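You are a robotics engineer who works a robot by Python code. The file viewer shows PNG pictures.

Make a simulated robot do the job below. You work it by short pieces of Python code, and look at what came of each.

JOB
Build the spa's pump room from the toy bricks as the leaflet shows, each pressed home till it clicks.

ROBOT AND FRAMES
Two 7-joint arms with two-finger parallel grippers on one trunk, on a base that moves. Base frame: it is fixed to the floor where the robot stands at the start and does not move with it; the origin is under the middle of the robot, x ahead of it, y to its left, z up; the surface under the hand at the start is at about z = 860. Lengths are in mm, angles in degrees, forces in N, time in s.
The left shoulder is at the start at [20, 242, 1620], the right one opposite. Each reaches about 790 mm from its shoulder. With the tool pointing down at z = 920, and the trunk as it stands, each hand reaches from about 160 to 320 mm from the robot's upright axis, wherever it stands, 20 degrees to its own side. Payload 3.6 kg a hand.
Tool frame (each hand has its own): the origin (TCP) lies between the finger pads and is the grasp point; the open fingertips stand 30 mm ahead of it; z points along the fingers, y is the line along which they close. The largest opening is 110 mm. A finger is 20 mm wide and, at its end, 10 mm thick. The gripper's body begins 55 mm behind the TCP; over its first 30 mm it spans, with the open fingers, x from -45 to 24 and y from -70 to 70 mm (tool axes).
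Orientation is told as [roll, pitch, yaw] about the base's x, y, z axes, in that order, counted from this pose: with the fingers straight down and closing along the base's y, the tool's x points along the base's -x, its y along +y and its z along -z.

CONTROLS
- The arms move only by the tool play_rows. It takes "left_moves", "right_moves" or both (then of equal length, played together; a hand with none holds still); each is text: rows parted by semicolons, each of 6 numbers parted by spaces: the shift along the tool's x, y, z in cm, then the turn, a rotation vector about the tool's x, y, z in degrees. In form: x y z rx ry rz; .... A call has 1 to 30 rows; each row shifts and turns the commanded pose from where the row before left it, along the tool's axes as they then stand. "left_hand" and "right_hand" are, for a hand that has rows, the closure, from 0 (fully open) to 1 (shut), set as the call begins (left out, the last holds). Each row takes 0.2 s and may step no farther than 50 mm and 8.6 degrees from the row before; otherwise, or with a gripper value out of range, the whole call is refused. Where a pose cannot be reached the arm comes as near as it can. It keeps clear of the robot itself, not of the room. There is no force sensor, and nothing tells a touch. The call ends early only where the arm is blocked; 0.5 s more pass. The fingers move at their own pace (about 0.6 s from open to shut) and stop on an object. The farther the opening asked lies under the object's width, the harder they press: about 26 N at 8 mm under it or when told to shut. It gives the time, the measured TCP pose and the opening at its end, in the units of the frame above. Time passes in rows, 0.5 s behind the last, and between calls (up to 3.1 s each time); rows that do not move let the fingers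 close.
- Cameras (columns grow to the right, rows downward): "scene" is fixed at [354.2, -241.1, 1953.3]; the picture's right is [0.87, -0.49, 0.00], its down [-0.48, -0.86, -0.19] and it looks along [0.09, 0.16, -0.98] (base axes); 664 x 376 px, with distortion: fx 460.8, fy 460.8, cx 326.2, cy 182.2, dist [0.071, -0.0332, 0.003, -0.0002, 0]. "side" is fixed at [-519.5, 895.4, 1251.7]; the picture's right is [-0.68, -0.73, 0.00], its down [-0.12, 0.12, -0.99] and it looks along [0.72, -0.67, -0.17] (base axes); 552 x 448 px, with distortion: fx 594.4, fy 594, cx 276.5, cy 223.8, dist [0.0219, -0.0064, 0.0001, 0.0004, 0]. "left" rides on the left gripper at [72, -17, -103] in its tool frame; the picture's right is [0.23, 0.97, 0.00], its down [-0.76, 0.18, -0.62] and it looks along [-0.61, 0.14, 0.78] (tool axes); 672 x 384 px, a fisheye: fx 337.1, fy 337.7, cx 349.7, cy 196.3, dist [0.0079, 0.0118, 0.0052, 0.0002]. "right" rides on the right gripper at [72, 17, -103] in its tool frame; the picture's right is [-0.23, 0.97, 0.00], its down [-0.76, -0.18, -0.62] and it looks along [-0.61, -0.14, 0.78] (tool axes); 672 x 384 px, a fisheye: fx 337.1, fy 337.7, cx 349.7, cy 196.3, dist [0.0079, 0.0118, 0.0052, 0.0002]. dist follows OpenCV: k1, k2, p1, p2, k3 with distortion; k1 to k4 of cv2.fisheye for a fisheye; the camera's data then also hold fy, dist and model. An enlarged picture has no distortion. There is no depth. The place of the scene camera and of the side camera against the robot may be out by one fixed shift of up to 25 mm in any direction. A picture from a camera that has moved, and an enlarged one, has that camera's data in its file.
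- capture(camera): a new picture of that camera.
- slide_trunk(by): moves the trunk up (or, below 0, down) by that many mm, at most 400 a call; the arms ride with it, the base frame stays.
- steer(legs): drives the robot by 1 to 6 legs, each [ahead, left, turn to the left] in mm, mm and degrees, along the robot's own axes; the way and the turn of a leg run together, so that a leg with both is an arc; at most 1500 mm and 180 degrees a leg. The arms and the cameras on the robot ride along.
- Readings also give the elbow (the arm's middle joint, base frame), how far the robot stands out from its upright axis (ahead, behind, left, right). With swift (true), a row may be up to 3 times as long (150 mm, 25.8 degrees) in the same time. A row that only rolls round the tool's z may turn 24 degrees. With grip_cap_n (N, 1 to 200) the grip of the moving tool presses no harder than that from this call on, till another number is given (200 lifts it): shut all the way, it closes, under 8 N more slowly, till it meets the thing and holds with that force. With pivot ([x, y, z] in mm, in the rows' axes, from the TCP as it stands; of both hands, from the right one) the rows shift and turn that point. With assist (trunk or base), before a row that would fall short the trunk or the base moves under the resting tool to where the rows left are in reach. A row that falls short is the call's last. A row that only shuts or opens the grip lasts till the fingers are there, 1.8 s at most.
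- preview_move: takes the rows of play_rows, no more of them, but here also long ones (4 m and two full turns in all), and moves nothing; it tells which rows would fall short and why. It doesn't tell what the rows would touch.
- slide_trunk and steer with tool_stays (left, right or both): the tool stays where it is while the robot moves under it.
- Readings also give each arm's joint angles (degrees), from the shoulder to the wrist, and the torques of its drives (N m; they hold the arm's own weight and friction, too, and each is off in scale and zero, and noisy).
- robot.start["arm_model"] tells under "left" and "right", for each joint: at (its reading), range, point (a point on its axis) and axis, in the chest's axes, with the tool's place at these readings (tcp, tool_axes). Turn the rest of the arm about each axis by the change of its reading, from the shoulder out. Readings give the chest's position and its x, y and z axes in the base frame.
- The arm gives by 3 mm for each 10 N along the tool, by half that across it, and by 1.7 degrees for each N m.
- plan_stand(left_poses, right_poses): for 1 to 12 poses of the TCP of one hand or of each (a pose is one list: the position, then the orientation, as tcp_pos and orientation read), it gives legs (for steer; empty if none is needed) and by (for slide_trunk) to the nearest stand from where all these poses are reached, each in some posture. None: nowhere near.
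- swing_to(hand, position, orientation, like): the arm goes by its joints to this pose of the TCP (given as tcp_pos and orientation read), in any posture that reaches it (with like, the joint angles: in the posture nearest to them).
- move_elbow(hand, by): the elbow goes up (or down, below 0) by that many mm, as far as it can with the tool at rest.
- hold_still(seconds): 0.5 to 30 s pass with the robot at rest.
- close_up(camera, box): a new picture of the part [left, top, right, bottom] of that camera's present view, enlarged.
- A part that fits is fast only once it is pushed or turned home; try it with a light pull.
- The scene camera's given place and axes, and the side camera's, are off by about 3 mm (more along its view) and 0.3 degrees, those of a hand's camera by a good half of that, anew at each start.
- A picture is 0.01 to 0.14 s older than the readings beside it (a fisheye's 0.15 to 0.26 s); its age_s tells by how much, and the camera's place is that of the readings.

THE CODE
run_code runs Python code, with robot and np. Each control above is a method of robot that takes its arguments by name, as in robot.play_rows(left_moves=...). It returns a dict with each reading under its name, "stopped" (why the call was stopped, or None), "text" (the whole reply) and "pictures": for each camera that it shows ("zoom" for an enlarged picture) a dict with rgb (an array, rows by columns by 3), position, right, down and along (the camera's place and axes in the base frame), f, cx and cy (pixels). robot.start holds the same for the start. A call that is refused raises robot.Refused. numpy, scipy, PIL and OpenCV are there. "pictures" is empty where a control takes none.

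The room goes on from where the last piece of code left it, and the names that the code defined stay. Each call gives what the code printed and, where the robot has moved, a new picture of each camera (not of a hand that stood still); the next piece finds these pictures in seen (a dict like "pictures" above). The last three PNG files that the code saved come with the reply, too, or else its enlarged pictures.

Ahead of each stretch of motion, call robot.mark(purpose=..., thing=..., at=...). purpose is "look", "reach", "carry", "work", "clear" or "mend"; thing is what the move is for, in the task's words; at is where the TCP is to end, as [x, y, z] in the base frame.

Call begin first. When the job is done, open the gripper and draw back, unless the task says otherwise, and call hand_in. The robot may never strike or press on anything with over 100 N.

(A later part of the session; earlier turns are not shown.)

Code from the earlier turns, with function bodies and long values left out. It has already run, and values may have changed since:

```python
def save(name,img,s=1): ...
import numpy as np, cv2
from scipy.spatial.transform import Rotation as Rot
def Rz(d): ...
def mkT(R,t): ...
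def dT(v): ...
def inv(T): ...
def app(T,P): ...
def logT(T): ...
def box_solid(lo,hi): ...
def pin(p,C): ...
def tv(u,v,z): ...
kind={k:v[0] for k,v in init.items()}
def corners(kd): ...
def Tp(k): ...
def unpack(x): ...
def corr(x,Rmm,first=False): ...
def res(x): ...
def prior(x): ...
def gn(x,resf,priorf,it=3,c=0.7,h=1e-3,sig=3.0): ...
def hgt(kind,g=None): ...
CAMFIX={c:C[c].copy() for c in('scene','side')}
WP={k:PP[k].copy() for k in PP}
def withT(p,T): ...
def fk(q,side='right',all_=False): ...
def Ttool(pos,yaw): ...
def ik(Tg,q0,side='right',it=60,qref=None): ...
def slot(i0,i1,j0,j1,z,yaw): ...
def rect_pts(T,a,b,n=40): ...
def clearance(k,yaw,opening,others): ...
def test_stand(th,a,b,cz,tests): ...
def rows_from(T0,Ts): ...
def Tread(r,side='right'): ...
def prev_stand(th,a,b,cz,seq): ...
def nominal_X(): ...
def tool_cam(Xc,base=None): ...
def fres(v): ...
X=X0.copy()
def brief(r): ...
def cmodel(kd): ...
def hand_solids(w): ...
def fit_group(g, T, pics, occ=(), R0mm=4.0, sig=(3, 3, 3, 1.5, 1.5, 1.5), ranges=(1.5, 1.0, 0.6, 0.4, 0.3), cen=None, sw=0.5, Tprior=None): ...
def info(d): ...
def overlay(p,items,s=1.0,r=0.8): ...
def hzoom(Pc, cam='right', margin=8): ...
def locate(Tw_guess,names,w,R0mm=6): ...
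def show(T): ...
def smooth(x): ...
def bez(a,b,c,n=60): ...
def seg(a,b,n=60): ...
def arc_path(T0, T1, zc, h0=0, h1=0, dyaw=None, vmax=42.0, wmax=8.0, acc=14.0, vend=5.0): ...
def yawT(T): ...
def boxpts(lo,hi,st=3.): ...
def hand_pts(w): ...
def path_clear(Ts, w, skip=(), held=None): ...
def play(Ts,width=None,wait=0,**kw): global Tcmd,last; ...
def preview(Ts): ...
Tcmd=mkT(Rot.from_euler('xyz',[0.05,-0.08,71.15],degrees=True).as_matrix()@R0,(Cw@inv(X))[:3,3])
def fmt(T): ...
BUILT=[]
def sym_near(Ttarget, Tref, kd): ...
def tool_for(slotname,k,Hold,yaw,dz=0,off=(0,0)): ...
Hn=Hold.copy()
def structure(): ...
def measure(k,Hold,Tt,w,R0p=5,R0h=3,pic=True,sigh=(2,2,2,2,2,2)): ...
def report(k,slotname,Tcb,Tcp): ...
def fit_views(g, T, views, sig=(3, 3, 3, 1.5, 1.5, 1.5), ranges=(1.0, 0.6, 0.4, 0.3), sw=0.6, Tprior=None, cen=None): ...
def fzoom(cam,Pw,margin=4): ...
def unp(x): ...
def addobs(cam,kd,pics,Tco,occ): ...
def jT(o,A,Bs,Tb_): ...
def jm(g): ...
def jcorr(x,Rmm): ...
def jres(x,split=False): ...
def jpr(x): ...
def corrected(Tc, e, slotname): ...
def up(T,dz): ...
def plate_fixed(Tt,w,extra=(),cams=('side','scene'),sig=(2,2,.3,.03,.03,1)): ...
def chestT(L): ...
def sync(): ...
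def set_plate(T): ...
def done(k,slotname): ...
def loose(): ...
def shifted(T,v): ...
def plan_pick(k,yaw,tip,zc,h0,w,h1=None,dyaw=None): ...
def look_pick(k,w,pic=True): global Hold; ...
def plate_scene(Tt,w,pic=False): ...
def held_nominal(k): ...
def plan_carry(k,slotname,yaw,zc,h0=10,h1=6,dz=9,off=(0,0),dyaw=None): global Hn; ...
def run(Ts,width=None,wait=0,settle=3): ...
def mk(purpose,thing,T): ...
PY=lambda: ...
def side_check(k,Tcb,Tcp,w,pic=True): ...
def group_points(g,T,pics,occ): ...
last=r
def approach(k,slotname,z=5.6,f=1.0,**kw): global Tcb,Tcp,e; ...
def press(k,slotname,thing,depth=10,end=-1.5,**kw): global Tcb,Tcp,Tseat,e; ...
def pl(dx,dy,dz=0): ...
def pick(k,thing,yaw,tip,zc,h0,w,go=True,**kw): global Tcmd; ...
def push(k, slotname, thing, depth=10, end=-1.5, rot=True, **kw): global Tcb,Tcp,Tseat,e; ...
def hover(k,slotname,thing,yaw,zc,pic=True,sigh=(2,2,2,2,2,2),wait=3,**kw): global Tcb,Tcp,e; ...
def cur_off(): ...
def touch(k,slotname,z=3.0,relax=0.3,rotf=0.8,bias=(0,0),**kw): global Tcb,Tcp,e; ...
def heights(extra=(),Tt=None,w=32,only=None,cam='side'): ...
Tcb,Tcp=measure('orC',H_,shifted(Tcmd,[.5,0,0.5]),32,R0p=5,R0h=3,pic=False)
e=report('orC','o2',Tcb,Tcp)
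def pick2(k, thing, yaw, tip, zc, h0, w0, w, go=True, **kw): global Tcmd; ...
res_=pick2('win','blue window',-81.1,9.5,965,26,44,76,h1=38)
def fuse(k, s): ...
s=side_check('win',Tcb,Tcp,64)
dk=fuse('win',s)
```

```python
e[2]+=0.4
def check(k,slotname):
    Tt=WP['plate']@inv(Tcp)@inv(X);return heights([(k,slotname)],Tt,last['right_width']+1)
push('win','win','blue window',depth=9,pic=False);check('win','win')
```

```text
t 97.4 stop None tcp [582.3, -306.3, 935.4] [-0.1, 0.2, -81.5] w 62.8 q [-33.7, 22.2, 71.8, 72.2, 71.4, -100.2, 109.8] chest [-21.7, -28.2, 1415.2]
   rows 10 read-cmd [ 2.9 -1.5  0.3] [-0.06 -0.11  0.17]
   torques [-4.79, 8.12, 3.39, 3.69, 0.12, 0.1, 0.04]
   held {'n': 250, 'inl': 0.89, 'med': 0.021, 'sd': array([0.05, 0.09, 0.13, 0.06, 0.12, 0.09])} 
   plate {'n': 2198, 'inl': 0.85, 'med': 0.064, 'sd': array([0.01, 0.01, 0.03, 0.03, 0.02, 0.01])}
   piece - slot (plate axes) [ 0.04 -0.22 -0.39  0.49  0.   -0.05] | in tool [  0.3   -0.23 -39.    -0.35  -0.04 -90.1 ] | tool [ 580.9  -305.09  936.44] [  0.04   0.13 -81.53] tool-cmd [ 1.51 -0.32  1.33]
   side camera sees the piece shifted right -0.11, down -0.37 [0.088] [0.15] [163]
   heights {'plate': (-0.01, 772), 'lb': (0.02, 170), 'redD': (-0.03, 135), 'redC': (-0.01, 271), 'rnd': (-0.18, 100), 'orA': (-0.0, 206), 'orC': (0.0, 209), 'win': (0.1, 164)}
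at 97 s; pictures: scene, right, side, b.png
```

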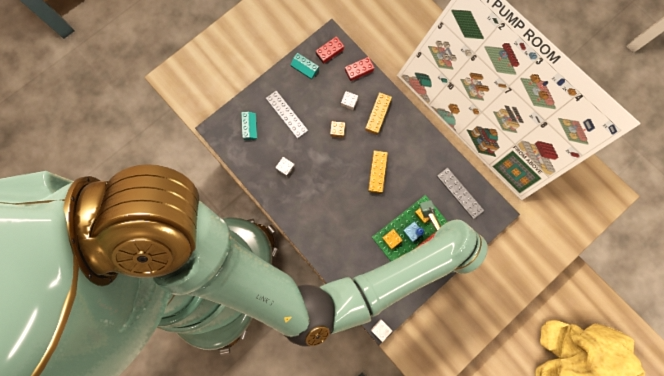

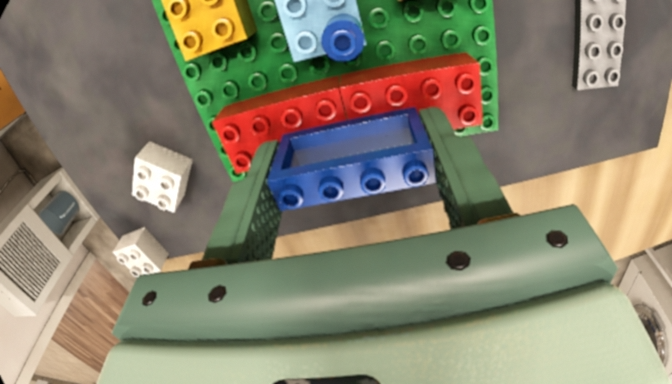

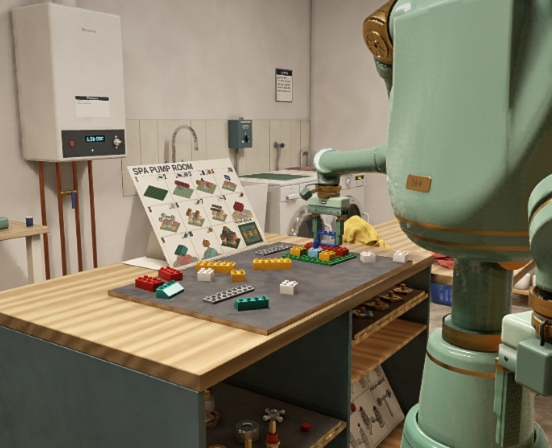

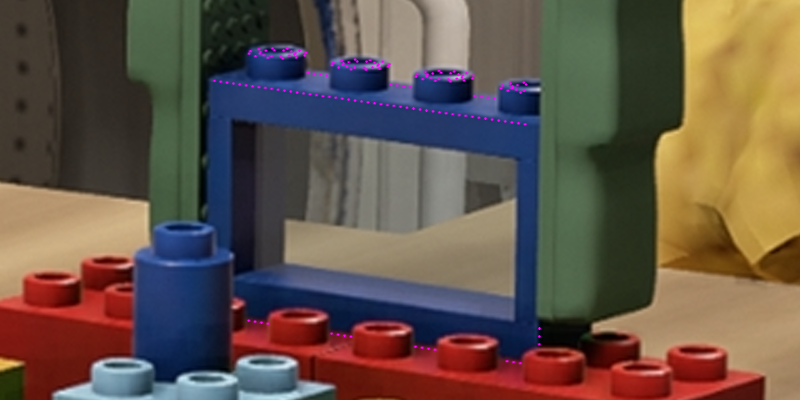

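```python
done('win','win');OFF=np.array([0.8,0.2,-1.3])
pick('whD','',-73.6,9.5,985,40,74,go=False,h1=20)
res_=pick('whD','white 2x2 brick',-73.6,9.5,985,40,74,h1=20)
```

```text
plan 10 rows [ 401.77 -399.03  913.02] [  0.    0.  -73.6] {'redC': (2.9, 0.0), 'redD': (2.8, 0.0), 'win': (4.8, 1.5)}
plan 10 rows [ 401.77 -399.03  913.02] [  0.    0.  -73.6] {'redC': (2.9, 0.0), 'redD': (2.8, 0.0), 'win': (4.8, 1.5)}
t 101.0 stop None tcp [405.4, -401.1, 908.8] [-0.1, -0.3, -73.5] w 74.1 q [-41.7, -4.3, 82.4, 84.4, 70.5, -92.5, 81.1] chest [-21.8, -28.8, 1415.4]
   rows 15 read-cmd [ 3.6 -2.1 -4.2] [-0.1 -0.3  0.1]
   pick {'n': 288, 'inl': 0.96, 'med': 0.017, 'sd': array([0.07, 0.03, 0.14, 0.13, 0.14, 0.09])} in tool [ -1.01  -0.56 -39.89  -0.13   0.2   -0.2 ] tool-cmd [ 1.5  -0.49 -0.91]
   plate by scene {'n': 3398, 'inl': 0.89, 'med': 0.147, 'sd': array([0.03, 0.03, 0.05, 0.02, 0.02, 0.03])} moved [-3.75 -0.09  0.01  0.   -0.    0.54]
at 101 s; pictures: scene, right, side, a.png
```

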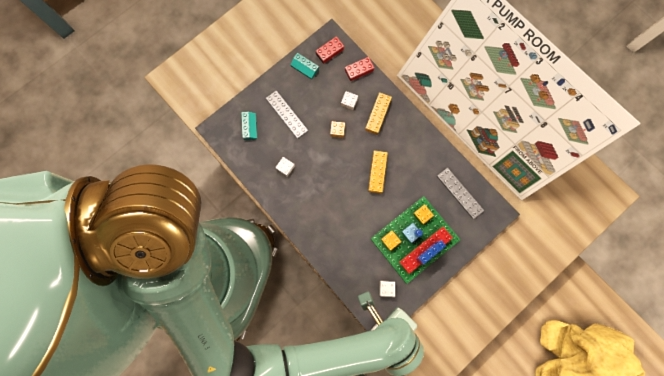

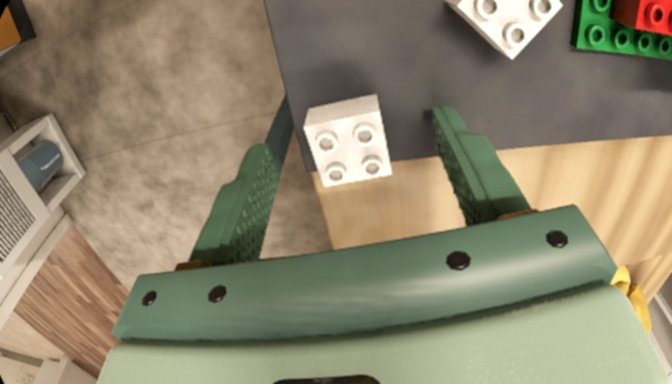

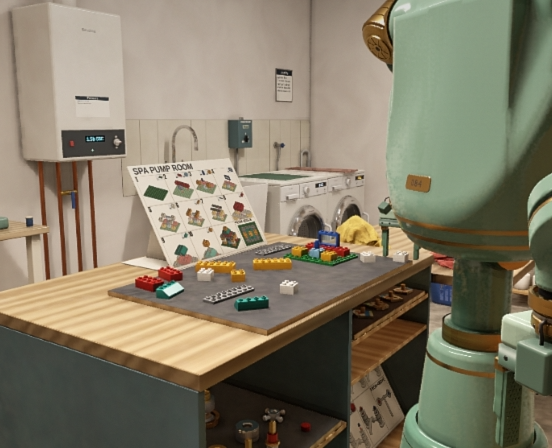

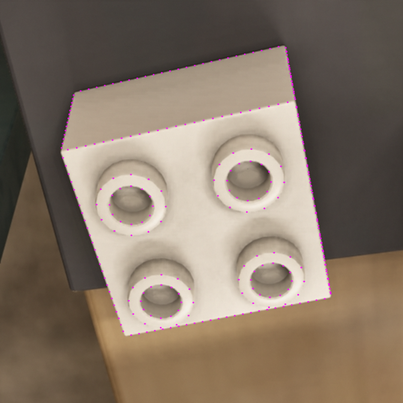

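```python
set_plate(res_[0])
p,Tsp=heights()
def each_pose(keys,Tt=None,w=32):
    g=structure();views=[]
    for c in('side','scene'):
        Tc=inv(CAMFIX[c]);Pw=np.concatenate([app(WP['plate']@T,corners(q)) for q,T in g]);p=[fzoom(c,Pw,2)]
        hs=[(Tc@Tt,hand_solids(w)+[box_solid([-60,-75,-260],[100,75,-55])])] if Tt is not None else []
        lo=[(Tc@WP[q],cmodel(kind[q])[1]) for q in loose() if WP[q][0,3]>350 and WP[q][1,3]<80 and WP[q][0,3]<640] if c=='side' else []
        T,d,V=fit_views(g,Tc@WP['plate'],[(np.eye(4),p,hs+lo,1)],sig=(1,1,.05,.02,.02,.3),ranges=(1.5,1,.7,.6),sw=0.3);views.append((T,p,hs+lo))
    for i,(k,T) in enumerate(BUILT):
        if k not in keys: continue
        vs=[(Tv,p,oc+[(Tv@T2,cmodel(q)[1]) for j,(q,T2) in enumerate(g) if j!=i+1],1) for Tv,p,oc in views]
        T2,d2,V2=fit_views([(kind[k],np.eye(4))],T,vs,sig=(1,1,1,2,2,2),ranges=(1.5,1.0,.7,.6),sw=0.4);print('  ',k,logT(inv(T)@T2).round(2),d2)
    return views
V=each_pose(['win','redC','redD'])
save('a.png',V[0][1][0]['rgb'][60:400],2.2)
```

```text
heights {'plate': (0.02, 773), 'lb': (0.02, 171), 'redD': (-0.04, 134), 'redC': (-0.04, 270), 'rnd': (-0.24, 100), 'orA': (-0.02, 206), 'orC': (0.01, 209), 'win': (-0.01, 259)}
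   redD [-0.03 -0.27  0.32 -1.26  0.17 -0.3 ] {'n': [139, 291], 'med': [0.156, 0.174], 'sd': array([0.13, 0.1 , 0.13, 0.6 , 0.27, 0.23])}
   redC [-0.09 -0.03  0.04 -0.31 -0.05 -0.02] {'n': [266, 347], 'med': [0.092, 0.172], 'sd': array([0.09, 0.09, 0.07, 0.31, 0.18, 0.2 ])}
   win [ 0.28 -0.28 -0.08  0.18 -0.25  0.07] {'n': [264, 325], 'med': [0.108, 0.093], 'sd': array([0.09, 0.08, 0.07, 0.25, 0.17, 0.14])}
at 101 s; pictures: a.png
```

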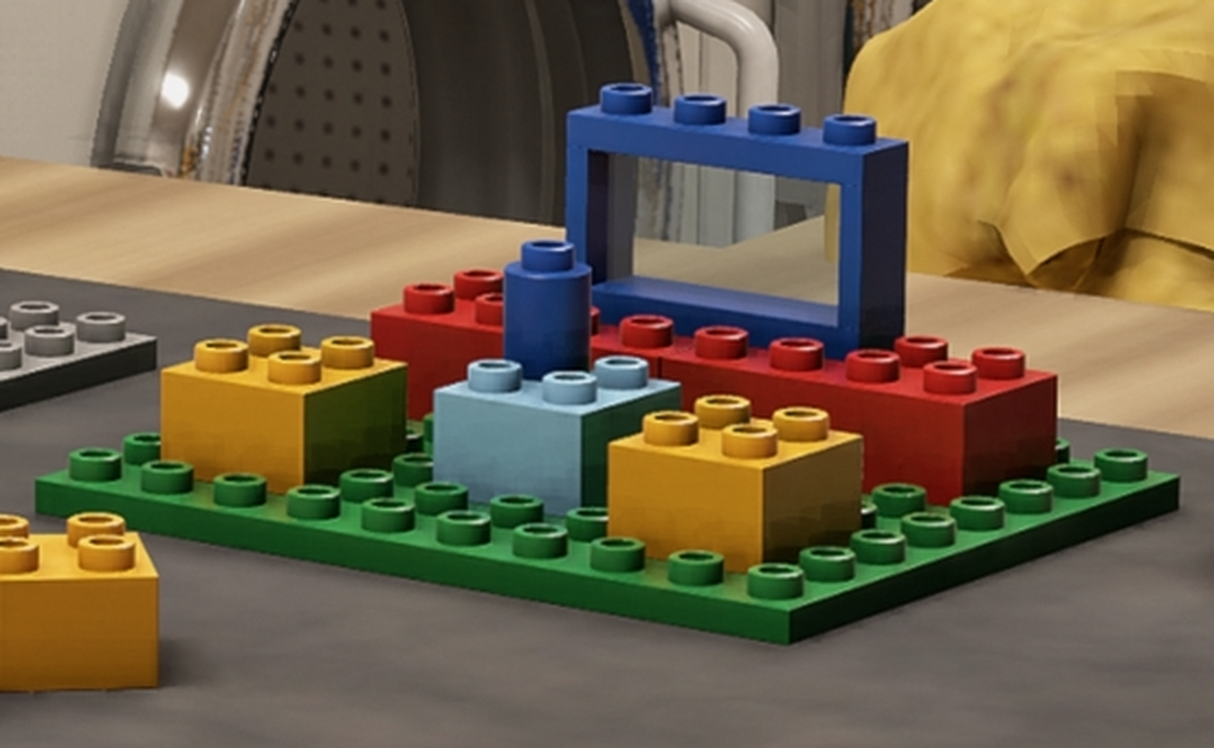

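```python
lib9=r'''
def arc_path(T0,T1,zc,h0=0,h1=0,dyaw=None,vmax=44.,wmax=8.2,acc=13.,vend=4.,alat=11.):
    p0=T0[:3,3];p1=T1[:3,3];ez=np.array([0,0,1.])
    zc=max(zc,p0[2]+h0+1,p1[2]+h1+1)
    a=p0+h0*ez;d=p1+h1*ez;b=np.r_[p0[:2],zc];c=np.r_[p1[:2],zc];L=np.linalg.norm(c-b);u=(c-b)/max(L,1e-9)
    r0=min(L/2,2.2*(zc-a[2]));r1=min(L/2,2.2*(zc-d[2]))
    P=np.vstack([seg(p0,a),bez(a,b,b+u*r0),seg(b+u*r0,c-u*r1,120),bez(c-u*r1,c,d),seg(d,p1)])
    if dyaw is None: dyaw=(yawT(T1)-yawT(T0)+180)%360-180
    dl=np.r_[0,np.linalg.norm(np.diff(P,axis=0),axis=1)];m=np.r_[0,np.linalg.norm(np.diff(P[:,:2],axis=0),axis=1)]
    m=0.5*m+0.5*dl;m[:60]=0;m[-60:]=0
    lam=np.cumsum(m)/max(m.sum(),1e-9);lam=0.6*lam+0.4*smooth(lam)
    keep=np.r_[True,dl[1:]>1e-6];P=P[keep];lam=lam[keep];dl=dl[keep]
    Rres=Rot.from_matrix((Rz(dyaw)@T0[:3,:3]).T@T1[:3,:3]).as_rotvec()
    tg=np.diff(P,axis=0)/dl[1:,None];kap=np.r_[0,np.linalg.norm(np.diff(tg,axis=0),axis=1)/dl[2:],0]
    v=np.minimum(vmax,np.maximum(8,np.sqrt(alat/np.maximum(kap,1e-6))))
    dlam=np.abs(np.r_[0,np.diff(lam)])*(abs(dyaw)+np.degrees(np.linalg.norm(Rres)))
    v=np.minimum(v,np.where(dlam>1e-9,dl*wmax/np.maximum(dlam,1e-9),vmax));v[0]=min(v[1],6);v[-1]=vend
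    for i in range(1,len(v)): v[i]=min(v[i],np.sqrt(v[i-1]**2+2*acc*dl[i]))
    for i in range(len(v)-2,-1,-1): v[i]=min(v[i],np.sqrt(v[i+1]**2+2*acc*0.65*dl[i+1]))
    tt=np.cumsum(dl/v);n=int(np.ceil(tt[-1]));out=[]
    for k in range(1,n+1):
        t=tt[-1]*k/n;p=[np.interp(t,tt,P[:,i]) for i in range(3)];l=np.interp(t,tt,lam)
        out.append(mkT(Rz(dyaw*l)@T0[:3,:3]@Rot.from_rotvec(Rres*l).as_matrix(),p))
    out[-1]=T1.copy()
    return out
def lagged(Ts,tau=0.2):
    Ts=list(Ts)+[Ts[-1]]*3;p=Ts[0][:3,3].copy();R=Ts[0][:3,:3].copy();out=[Ts[0]];al=1-np.exp(-0.025/tau)
    for A,B in zip(Ts[:-1],Ts[1:]):
        v=logT(inv(A)@B)
        for j in range(1,9):
            T=A@dT(v*j/8);p=p+al*(T[:3,3]-p);R=R@Rot.from_rotvec(al*Rot.from_matrix(R.T@T[:3,:3]).as_rotvec()).as_matrix()
            if j%4==0: out.append(mkT(R,p))
    return out
if '_pc' not in globals(): _pc=path_clear
def path_clear(Ts,w,**kw):
    a=_pc(Ts,w,**kw);b=_pc(lagged(Ts),w,**kw)
    return {k:(a.get(k,(None,))[0],b.get(k,(None,0))[0],round(b.get(k,(0,0))[1]/2,1)) for k in set(a)|set(b)}
'''
open('lib.py','a').write(lib9);exec(lib9)
_=plan_carry('whD','w2',PY(),985,h0=10,h1=18,dz=7.5,off=(-2,0))
```

```text
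plan 15 rows [ 526.89 -305.62  946.51] [0.   0.   8.96] w 32 {'redC': (3.4, 3.8, 18.0), 'win': (2.4, 2.5, 18.0)}
at 101 s; pictures: none, as the robot has not moved
```

```python
def hover(k,slotname,thing,yaw,zc,pic=True,sigh=(2,2,2,2,2,2),wait=3,**kw):
    global Tcb,Tcp,e
    Ts=plan_carry(k,slotname,yaw,zc,**kw)
    mk('carry',thing,up(Ts[-1],-kw.get('dz',9)));run(Ts,0,wait=wait,settle=3)
    Tcb,Tcp=measure(k,Hn,shifted(Tcmd,OFF),last['right_width']+1,R0p=5,R0h=3,pic=pic,sigh=sigh);e=report(k,slotname,Tcb,Tcp)
    s=side_check(k,Tcb,Tcp,last['right_width']+1,pic=False);print('   fused shift',fuse(k,s).round(2))
hover('whD','w2','white 2x2 brick',PY(),985,h0=10,h1=18,dz=7.5,off=(-2.3,0),wait=4)
```

```text
plan 15 rows [ 526.6  -305.67  946.51] [0.   0.   8.96] w 32 {'redC': (3.4, 3.8, 18.0), 'win': (2.7, 2.8, 18.0)}
t 106.0 stop None tcp [529.3, -307.6, 944.9] [-0.2, -0.1, 9.1] w 30.6 q [-42.1, 13.7, 68.7, 86.9, 75.4, -99.5, 25.2] chest [-21.8, -28.8, 1415.1]
   rows 22 read-cmd [ 2.7 -1.9 -1.6] [-0.2  -0.1   0.14]
   held {'n': 215, 'inl': 0.94, 'med': 0.014, 'sd': array([0.08, 0.04, 0.16, 0.23, 0.15, 0.18])} 
   plate {'n': 1350, 'inl': 0.8, 'med': 0.058, 'sd': array([0.02, 0.01, 0.04, 0.03, 0.04, 0.02])}
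   piece - slot (plate axes) [-1.17 -0.41  9.56  0.04  0.07  0.05] | in tool [ -0.93  -0.16 -38.76  -0.04   0.28  -0.1 ] | tool [ 528.34 -305.63  946.15] [ 0.08 -0.21  9.11] tool-cmd [ 1.75  0.04 -0.35]
   side camera sees the piece shifted right 0.11, down -0.13 [0.102] [0.101] [157]
   fused shift [-0.12  0.03  0.2 ]
at 106 s; pictures: scene, right, side, a.png
```

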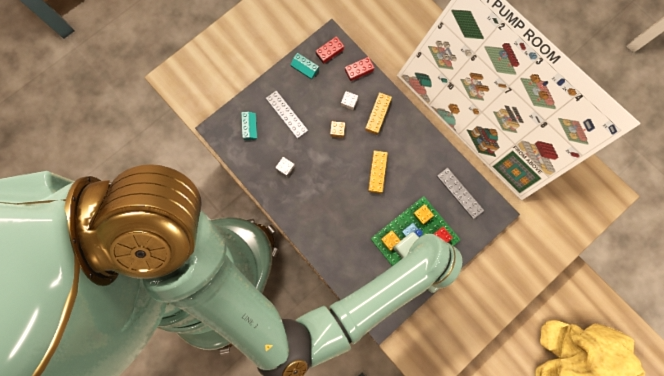

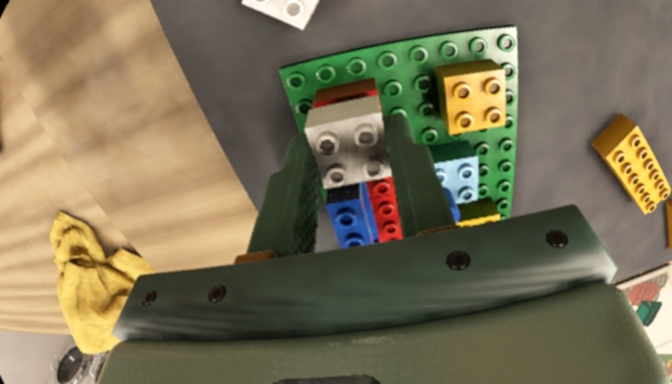

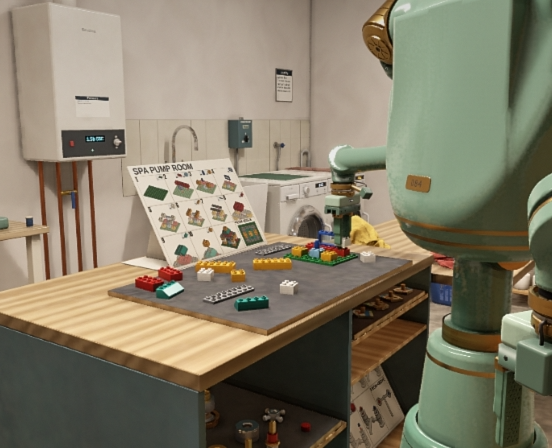

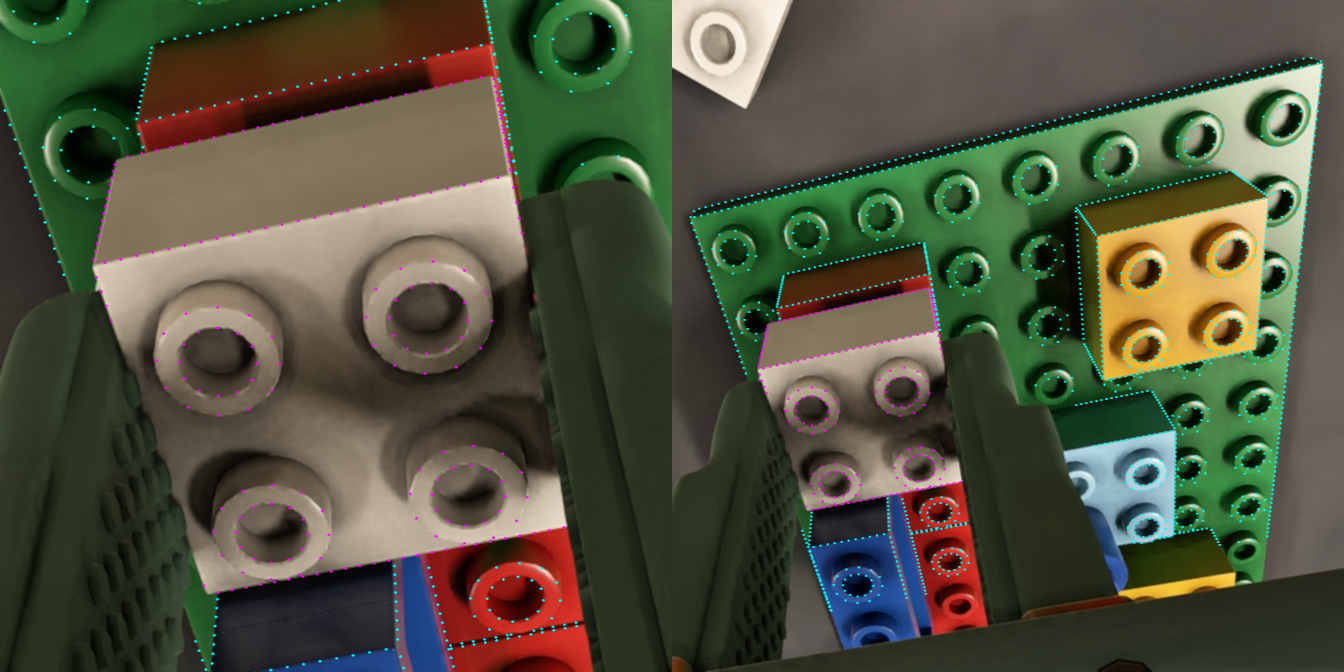

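```python
STEADY=np.array([1.2,0.4,0.])
def seat(k,slotname,thing,depth=9.5,**kw):
    touch(k,slotname,**kw)
    s=side_check(k,Tcb,Tcp,last['right_width']+1,pic=False);d=fuse(k,s)*0.7;ee=e[:3]+d
    ok=np.hypot(ee[0],ee[1])<0.3 or (ee[2]<3.9 and np.hypot(ee[0],ee[1])<0.5)
    print('   entered',ok,ee.round(2))
    if ok:
        push(k,slotname,thing,depth=depth,pic=False);check(k,slotname)
    else: side_check(k,Tcb,Tcp,last['right_width']+1)
    return ok
e[0]-=0.1
seat('whD','w2','white 2x2 brick')
```

```text
t 107.5 stop None tcp [530.6, -306.7, 937.2] [-0.2, -0.1, 9.1] w 30.6 q [-41.4, 13.9, 68.3, 85.5, 74.5, -98.3, 24.3] chest [-21.8, -28.9, 1415.1]
   rows 7 read-cmd [ 2.7 -1.5 -2.7] [-0.16 -0.04  0.2 ]
   held {'n': 215, 'inl': 0.92, 'med': 0.017, 'sd': array([0.09, 0.04, 0.17, 0.24, 0.15, 0.19])} 
   plate {'n': 1282, 'inl': 0.81, 'med': 0.056, 'sd': array([0.02, 0.01, 0.04, 0.04, 0.04, 0.02])}
   piece - slot (plate axes) [ 0.01  0.11  3.32  0.1   0.08 -0.02] | in tool [ -1.01  -0.07 -38.52   0.01   0.3   -0.09] | tool [ 529.53 -305.01  939.67] [ 0.08 -0.21  9.03] tool-cmd [ 1.62  0.15 -0.28]
   side camera sees the piece shifted right 0.05, down 0.14 [0.1] [0.085] [159]
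   entered True [0.03 0.1  3.3 ]
t 109.6 stop None tcp [531.2, -307.4, 934.6] [0.0, -0.1, 9.2] w 30.6 q [-41.3, 14.0, 68.1, 84.8, 74.1, -97.4, 23.5] chest [-22.0, -28.4, 1415.0]
   rows 10 read-cmd [ 3.3 -2.3 -0.5] [0.12 0.03 0.3 ]
   torques [-7.17, 4.83, 3.5, 2.57, -0.1, -0.48, -0.03]
   held {'n': 215, 'inl': 0.9, 'med': 0.022, 'sd': array([0.09, 0.04, 0.17, 0.24, 0.16, 0.19])} 
   plate {'n': 1228, 'inl': 0.81, 'med': 0.054, 'sd': array([0.02, 0.02, 0.04, 0.04, 0.04, 0.02])}
   piece - slot (plate axes) [ 0.02  0.05 -0.01  0.18 -0.02  0.02] | in tool [ -0.98  -0.09 -38.6    0.05   0.31  -0.12] | tool [ 529.44 -305.1   936.42] [ 0.13 -0.33  9.09] tool-cmd [1.58 0.01 1.29]
   side camera sees the piece shifted right 0.05, down 0.13 [0.096] [0.091] [109]
   heights {'plate': (0.01, 772), 'lb': (0.02, 171), 'redD': (-0.05, 132), 'redC': (-0.07, 97), 'rnd': (-0.21, 100), 'orA': (-0.02, 206), 'orC': (0.01, 209), 'win': (0.04, 146), 'whD': (-0.14, 109)}
at 110 s; pictures: scene, right, side, b.png
```

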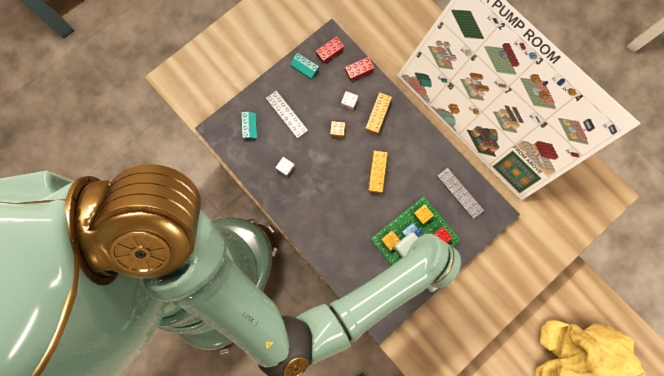

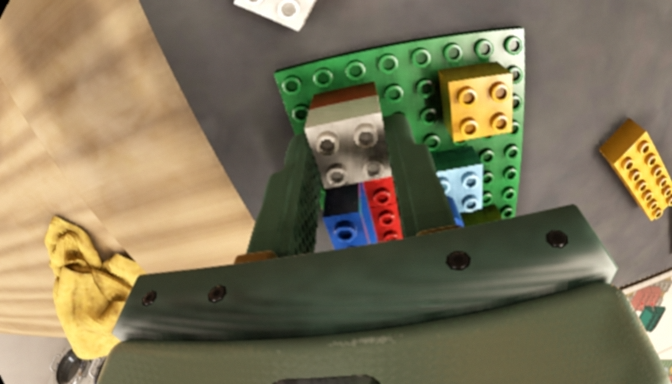

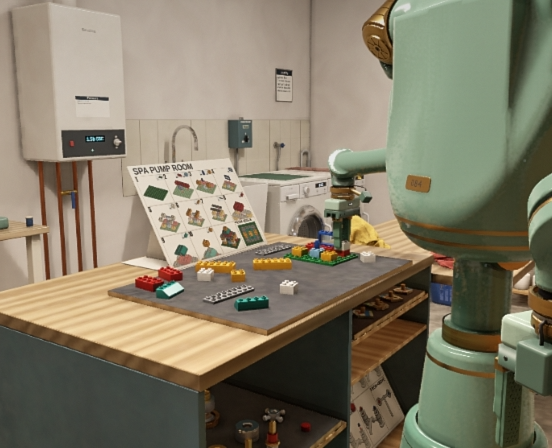

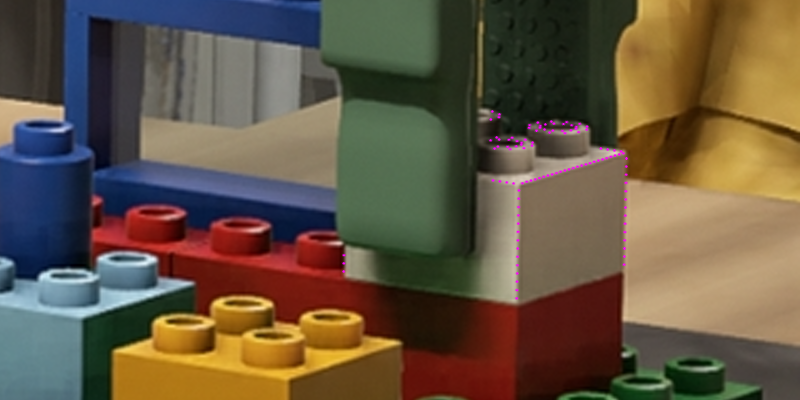

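```python
done('whD','w2')
for yw in(-32.3,57.7): pick('whC','',yw,9.5,975,20,44,go=False,h1=24)
```

```text
plan 10 rows [ 457.91 -329.66  913.02] [  0.    0.  -32.3] {'redC': (9.4, 9.4, 0.0), 'whC': (6.2, 5.4, 10.0), 'whD': (5.9, 5.9, 1.5), 'win': (8.5, 8.5, 0.0)}
plan 11 rows [ 457.91 -329.66  913.02] [ 0.   0.  57.7] {'redC': (9.4, 9.4, 0.0), 'whC': (6.2, 5.6, 11.0), 'plate': (11.0, 11.1, 13.9), 'whD': (5.9, 5.9, 1.1), 'win': (8.5, 8.5, 0.0)}
at 110 s; pictures: none, as the robot has not moved
```

```python
res_=pick('whC','white 2x2 brick',-32.3,9.5,975,20,44,h1=24)
```

```text
plan 10 rows [ 457.91 -329.66  913.02] [  0.    0.  -32.3] {'redC': (9.4, 9.4, 0.0), 'whC': (6.2, 5.4, 10.0), 'whD': (5.9, 5.9, 1.5), 'win': (8.5, 8.5, 0.0)}
t 113.0 stop None tcp [461.0, -330.8, 911.8] [0.0, -0.2, -32.3] w 43.3 q [-40.4, 1.5, 72.9, 89.6, 69.1, -95.1, 55.9] chest [-21.9, -28.7, 1414.9]
   rows 15 read-cmd [ 3.1 -1.1 -1.2] [ 0.  -0.2  0. ]
   pick {'n': 288, 'inl': 0.93, 'med': 0.018, 'sd': array([0.03, 0.07, 0.14, 0.14, 0.13, 0.1 ])} in tool [ -1.01   0.06 -41.21  -0.17  -0.05 -89.93] tool-cmd [ 1.5  -0.36  0.42]
   plate by scene {'n': 2315, 'inl': 0.92, 'med': 0.134, 'sd': array([0.04, 0.03, 0.05, 0.02, 0.02, 0.04])} moved [-0.13 -0.08  0.01  0.    0.   -0.01]
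at 113 s; pictures: scene, right, side, a.png
```

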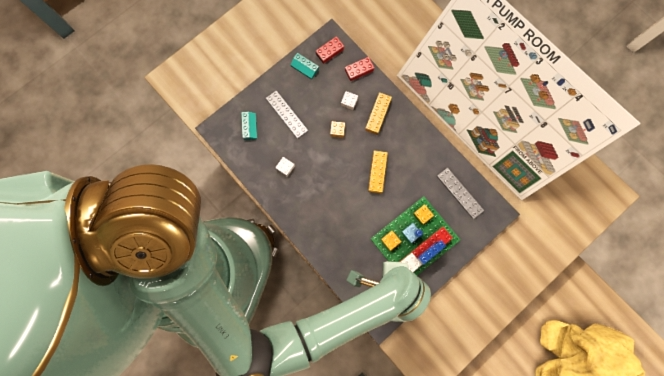

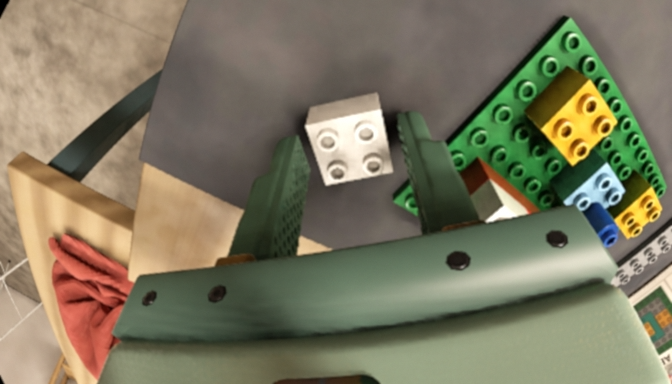

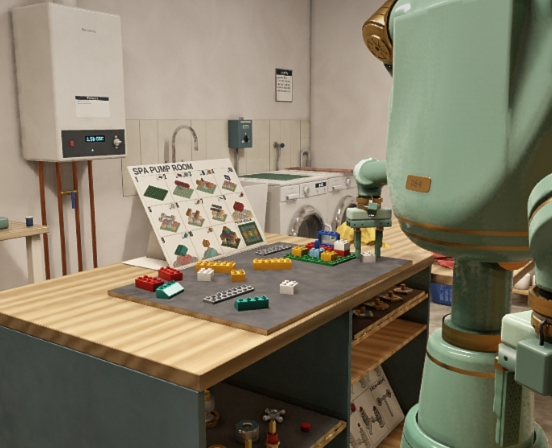

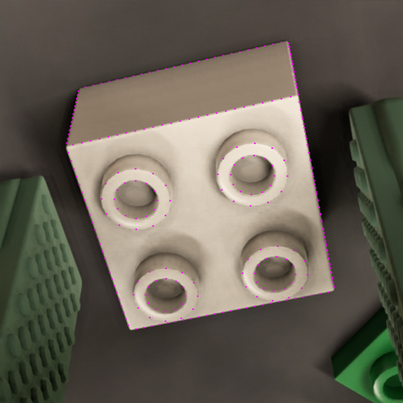

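```python
set_plate(res_[0]);OFF=np.array([1.4,0.1,-0.3])
_=plan_carry('whC','w4',PY(),980,h0=20,h1=14,dz=7)
```

```text
plan 11 rows [ 518.2  -242.08  946.34] [0.   0.   8.95] w 32 {'orC': (2.9, 3.3, 14.0)}
at 113 s; pictures: none, as the robot has not moved
```

```python
hover('whC','w4','white 2x2 brick',PY(),980,h0=20,h1=14,dz=7,pic=False)
seat('whC','w4','white 2x2 brick')
```

```text
plan 11 rows [ 518.2  -242.08  946.34] [0.   0.   8.95] w 32 {'orC': (2.9, 3.3, 14.0)}
t 117.0 stop None tcp [519.3, -242.8, 943.4] [0.0, 0.1, 9.2] w 30.7 q [-39.0, 11.6, 63.2, 96.1, 72.8, -103.8, 36.3] chest [-21.8, -28.8, 1415.3]
   rows 17 read-cmd [ 1.1 -0.7 -2.9] [-0.    0.1   0.25]
   held {'n': 217, 'inl': 0.93, 'med': 0.019, 'sd': array([0.04, 0.08, 0.17, 0.15, 0.23, 0.17])} 
   plate {'n': 1180, 'inl': 0.85, 'med': 0.048, 'sd': array([0.02, 0.02, 0.04, 0.04, 0.04, 0.02])}
   piece - slot (plate axes) [-0.58  0.62  6.33 -0.11  0.25  0.1 ] | in tool [ -0.94  -0.13 -40.64  -0.32  -0.07 -90.02] | tool [ 518.79 -241.32  944.8 ] [-0.04 -0.07  9.07] tool-cmd [ 0.58  0.75 -1.54]
   side camera sees the piece shifted right 0.14, down -0.13 [0.106] [0.069] [163]
   fused shift [-0.12  0.03  0.21]
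t 118.3 stop None tcp [522.1, -243.9, 940.9] [0.0, 0.1, 9.2] w 30.7 q [-38.8, 11.8, 63.1, 95.3, 72.4, -103.3, 35.8] chest [-21.9, -28.7, 1415.3]
   rows 6 read-cmd [ 3.5 -1.3 -2.1] [-0.09  0.3   0.35]
   held {'n': 217, 'inl': 0.93, 'med': 0.017, 'sd': array([0.04, 0.08, 0.17, 0.15, 0.23, 0.17])} 
   plate {'n': 1200, 'inl': 0.84, 'med': 0.048, 'sd': array([0.02, 0.02, 0.04, 0.04, 0.04, 0.02])}
   piece - slot (plate axes) [ 0.58 -0.4   4.1  -0.09  0.24  0.15] | in tool [ -0.94  -0.13 -40.63  -0.32  -0.07 -90.03] | tool [ 520.09 -242.16  942.56] [-0.02 -0.08  9.12] tool-cmd [ 1.53  0.41 -0.44]
   side camera sees the piece shifted right 0.17, down 0.00 [0.103] [0.057] [164]
   entered False [ 0.53 -0.39  4.18]
   side camera sees the piece shifted right 0.17, down 0.01 [0.103] [0.057] [164]
at 118 s; pictures: scene, right, side, b.png
```

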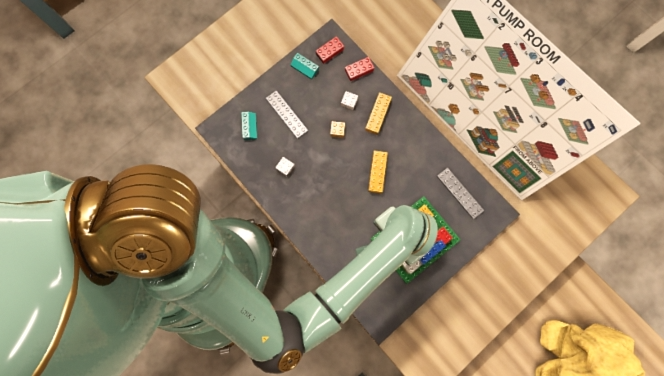

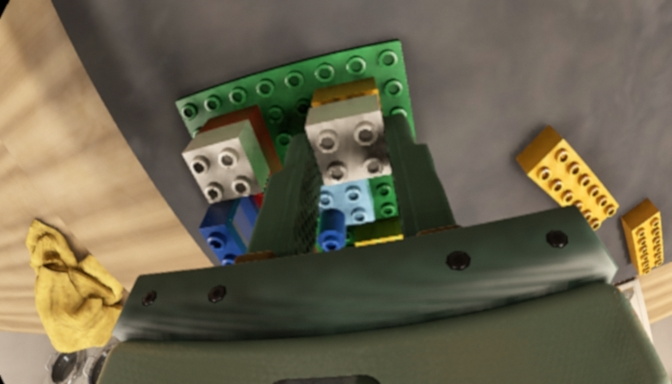

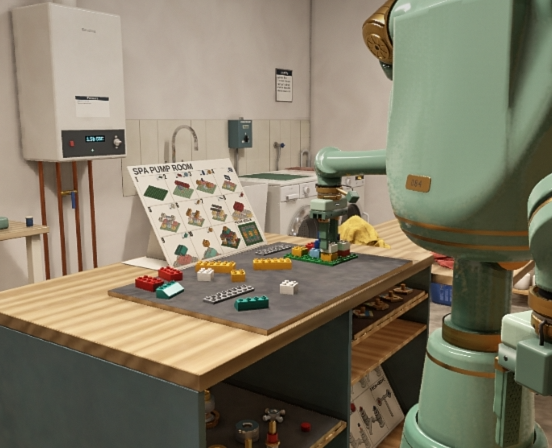

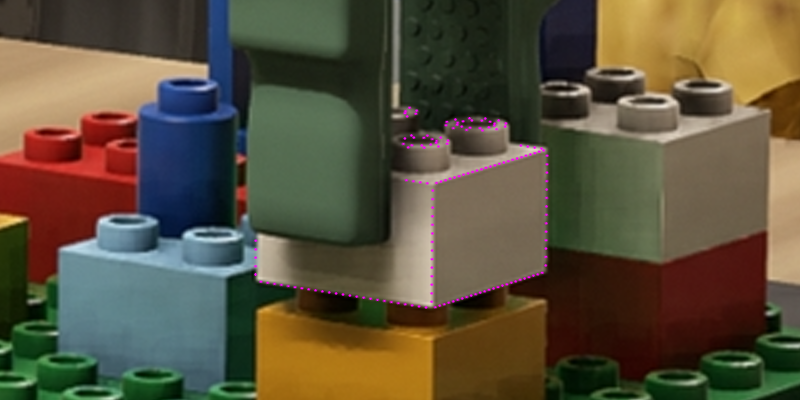

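```python
def slide(k,slotname,thing,f=1.25,dz=0,depth=9.5,**kw):
    global Tcb,Tcp,e
    T0=Tcmd.copy();off=cur_off();v=pl(-f*e[0],-f*e[1],0)
    Tn=corrected(T0,np.r_[f*e[:2],0,0,0,e[5] if kind[k]!='round' else 0],slotname)
    run([up(T0@dT(logT(inv(T0)@Tn)*0.5),dz/2),up(Tn,dz)],None,settle=3)
    Tcb,Tcp=measure(k,X@Tcb,shifted(Tcmd,off),last['right_width']+1,R0p=4,R0h=1,pic=False,**kw);e=report(k,slotname,Tcb,Tcp)
    s=side_check(k,Tcb,Tcp,last['right_width']+1,pic=False);d=fuse(k,s)*0.7;ee=e[:3]+d
    ok=np.hypot(ee[0],ee[1])<0.3 or (ee[2]<3.9 and np.hypot(ee[0],ee[1])<0.5)
    print('   entered',ok,ee.round(2))
    if ok:
        push(k,slotname,thing,depth=depth,pic=False);check(k,slotname)
    else: side_check(k,Tcb,Tcp,last['right_width']+1)
slide('whC','w4','white 2x2 brick')
```

```text
t 119.4 stop None tcp [521.7, -243.4, 941.0] [-0.3, -0.2, 8.7] w 30.7 q [-38.7, 11.3, 63.0, 96.0, 71.7, -102.9, 36.3] chest [-21.8, -28.8, 1415.3]
   rows 5 read-cmd [ 3.9 -1.2 -2. ] [-0.39  0.    0.  ]
   held {'n': 217, 'inl': 0.92, 'med': 0.026, 'sd': array([0.04, 0.09, 0.17, 0.16, 0.25, 0.18])} 
   plate {'n': 1174, 'inl': 0.85, 'med': 0.048, 'sd': array([0.02, 0.02, 0.04, 0.04, 0.04, 0.02])}
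   piece - slot (plate axes) [ 0.02  0.25  3.73 -0.45 -0.1  -0.47] | in tool [ -0.93  -0.14 -40.75  -0.36  -0.07 -90.06] | tool [ 519.12 -241.39  942.31] [-0.38 -0.46  8.54] tool-cmd [ 1.36  0.8  -0.7 ]
   side camera sees the piece shifted right 0.22, down -0.10 [0.106] [0.06] [165]
   entered True [-0.07  0.27  3.88]
t 121.7 stop None tcp [521.7, -244.7, 937.2] [0.2, -0.4, 8.9] w 30.7 q [-38.7, 11.3, 62.9, 95.1, 71.6, -101.7, 35.0] chest [-21.7, -28.6, 1415.2]
   rows 11 read-cmd [ 3.8 -2.2 -0.6] [-0.27 -0.29  0.2 ]
   torques [-5.99, 5.11, 3.67, 3.42, 0.21, -0.33, 0.03]
   held {'n': 217, 'inl': 0.91, 'med': 0.024, 'sd': array([0.04, 0.09, 0.18, 0.16, 0.24, 0.19])} 
   plate {'n': 1135, 'inl': 0.86, 'med': 0.045, 'sd': array([0.02, 0.02, 0.04, 0.04, 0.04, 0.02])}
   piece - slot (plate axes) [-0.09  0.21  0.    0.03  0.09 -0.18] | in tool [ -1.12  -0.13 -40.52  -0.69  -0.09 -89.92] | tool [ 519.16 -241.79  938.36] [ 0.12 -0.6   8.68] tool-cmd [1.3  0.66 0.58]
   side camera sees the piece shifted right 0.07, down 0.07 [0.097] [0.072] [115]
   heights {'plate': (-0.0, 772), 'lb': (0.03, 115), 'redD': (-0.04, 96), 'redC': (-0.0, 24), 'rnd': (-0.18, 80), 'orA': (-0.01, 206), 'orC': (0.33, 49), 'win': (0.01, 39), 'whD': (-0.01, 162), 'whC': (-0.09, 114)}
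at 122 s; pictures: scene, right, side, b.png
```

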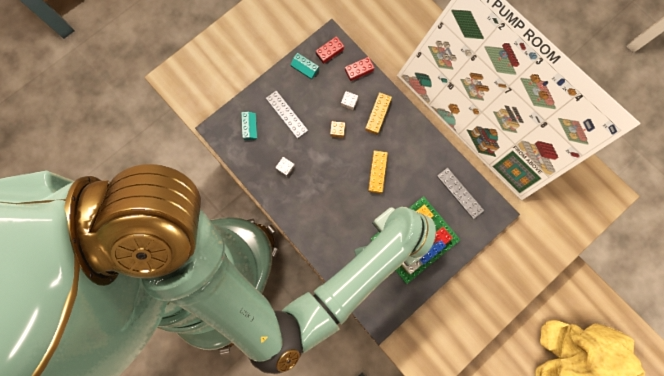

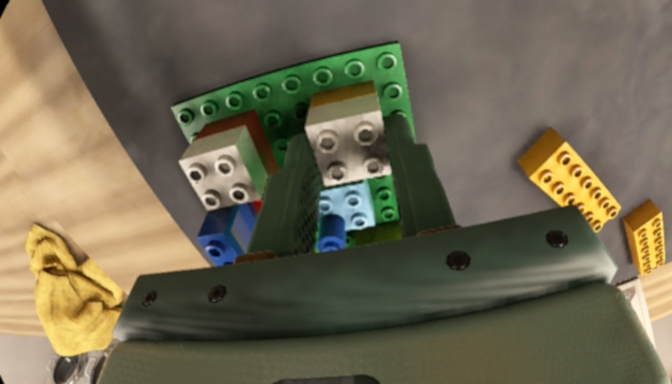

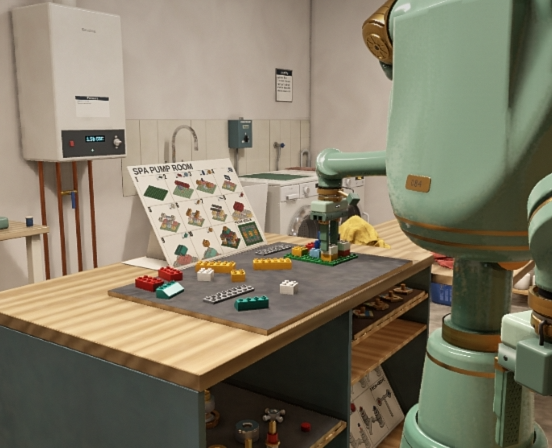

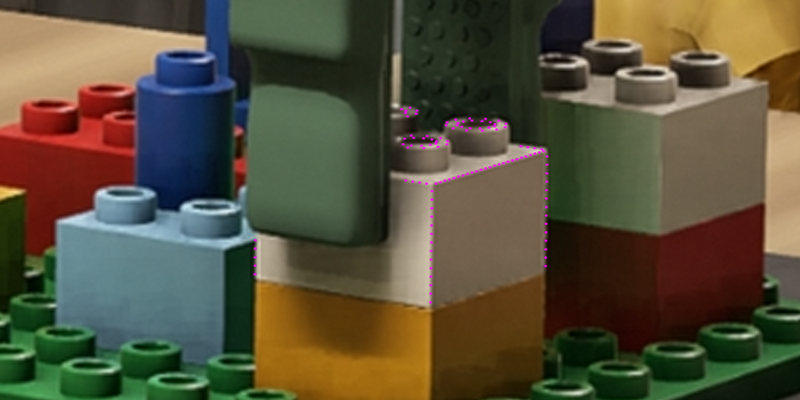

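```python
done('whC','w4')
def touch(k,slotname,z=3.0,rotf=0.5,bias=(0,0),lead=0.45,**kw):
    global Tcb,Tcp,e
    off=cur_off();e2=e.copy();m=np.hypot(e[0],e[1]);e2[:2]*=max(0.45*m,m-lead)/max(m,1e-6);e2[:2]-=np.array(bias)
    e2[3:]=np.sign(e[3:])*np.maximum(0,np.abs(e[3:])-0.2)
    if kind[k]=='round': e2[3:]=0
    Ts0=corrected(Tcmd,e2,slotname);h=e[2]
    zs=([h-0.6] if m>1.2 and h>6.5 else [])+([min(6.,h-0.5)] if h>5.8 else [])+[min(h,4.9),z+0.7,z]
    run([up(Ts0,q) for q in zs],None,settle=2)
    Tcb,Tcp=measure(k,X@Tcb,shifted(Tcmd,off),last['right_width']+1,R0p=4,R0h=1,pic=False,**kw);e=report(k,slotname,Tcb,Tcp)
OFF=np.array([1.1,0.4,-0.8])
pick('whA','',39.1,9.0,985,22,44,go=False,h1=20)
```

```text
plan 16 rows [603.57  96.11 912.02] [ 0.   0.  39.1] {'whA': (6.2, 5.4, 15.9), 'whC': (5.9, 5.8, 1.2), 'orC': (10.7, 10.7, 0.0)}
at 122 s; pictures: none, as the robot has not moved
```

```python
res_=pick('whA','white 2x2 brick',39.1,9.0,985,22,44,h1=20)
set_plate(res_[0])
_=plan_carry('whA','w1',PY(),1000,h0=20,h1=30,dz=7,off=(2.5,0))
```

```text
plan 16 rows [603.57  96.11 912.02] [ 0.   0.  39.1] {'whA': (6.2, 5.4, 15.9), 'whC': (5.9, 5.8, 1.2), 'orC': (10.7, 10.7, 0.0)}
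t 126.3 stop None tcp [604.0, 94.9, 909.7] [-0.2, 0.0, 39.4] w 43.6 q [5.9, 33.1, 15.5, 66.4, 60.8, -99.4, 37.2] chest [-21.7, -28.6, 1415.5]
   rows 21 read-cmd [ 0.4 -1.2 -2.3] [-0.2  0.   0.3]
   pick {'n': 288, 'inl': 0.87, 'med': 0.03, 'sd': array([0.07, 0.03, 0.14, 0.15, 0.15, 0.1 ])} in tool [  1.43  -0.64 -38.28   0.1    0.12 179.83] tool-cmd [-0.31 -0.01 -1.52]
   plate by scene {'n': 3661, 'inl': 0.89, 'med': 0.142, 'sd': array([0.03, 0.03, 0.05, 0.02, 0.02, 0.03])} moved [-0.29 -0.13  0.01  0.   -0.    0.14]
plan 17 rows [ 623.14 -290.7   943.9 ] [0.   0.   9.08] w 32 {'redD': (2.9, 3.4, 20.0), 'win': (2.9, 2.9, 17.8)}
at 126 s; pictures: scene, right, side, a.png
```

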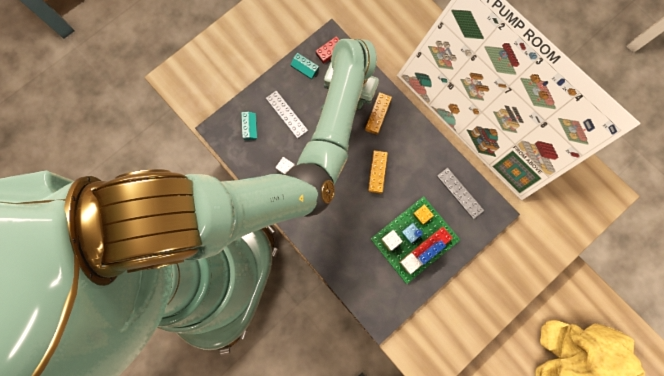

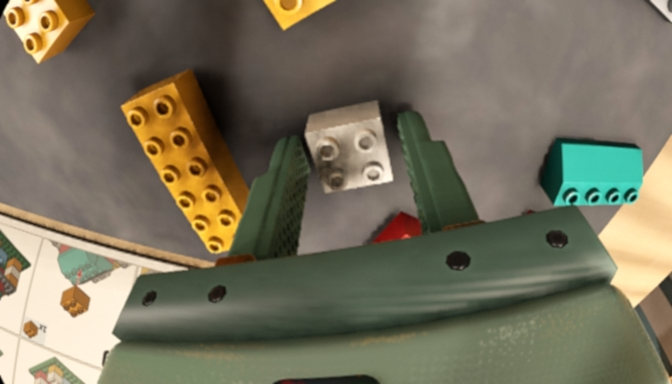

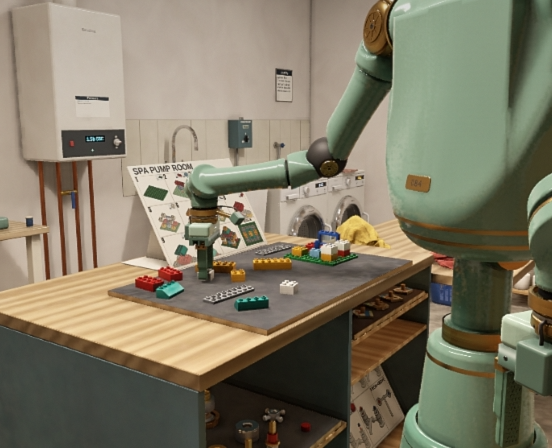

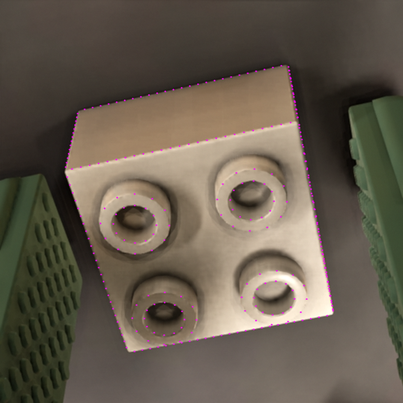

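```python
hover('whA','w1','white 2x2 brick',PY(),992,h0=20,h1=26,dz=7,off=(2.5,0))
```

```text
plan 17 rows [ 623.14 -290.7   943.9 ] [0.   0.   9.08] w 32 {'redD': (2.9, 3.3, 20.0), 'win': (2.9, 2.9, 18.0)}
t 131.3 stop None tcp [625.5, -292.4, 940.9] [-0.3, 0.2, 9.3] w 30.6 q [-31.9, 30.7, 68.0, 63.9, 72.0, -98.3, 20.1] chest [-20.6, -27.4, 1413.0]
   rows 23 read-cmd [ 2.4 -1.7 -3. ] [-0.3   0.2   0.22]
   held {'n': 208, 'inl': 0.9, 'med': 0.021, 'sd': array([0.12, 0.04, 0.21, 0.34, 0.2 , 0.22])} 
   plate {'n': 1778, 'inl': 0.77, 'med': 0.066, 'sd': array([0.01, 0.01, 0.04, 0.03, 0.03, 0.02])}
   piece - slot (plate axes) [ 2.63 -1.02  8.12 -1.71  0.11  0.13] | in tool [  1.45  -0.41 -37.47   1.27  -0.16 179.93] | tool [ 624.36 -290.61  943.41] [-0.44 -0.05  9.28] tool-cmd [ 1.22  0.09 -0.49]
   side camera sees the piece shifted right 0.23, down 0.23 [0.108] [0.086] [92]
   fused shift [ 0.03 -0.01 -0.04]
at 131 s; pictures: scene, right, side, a.png
```

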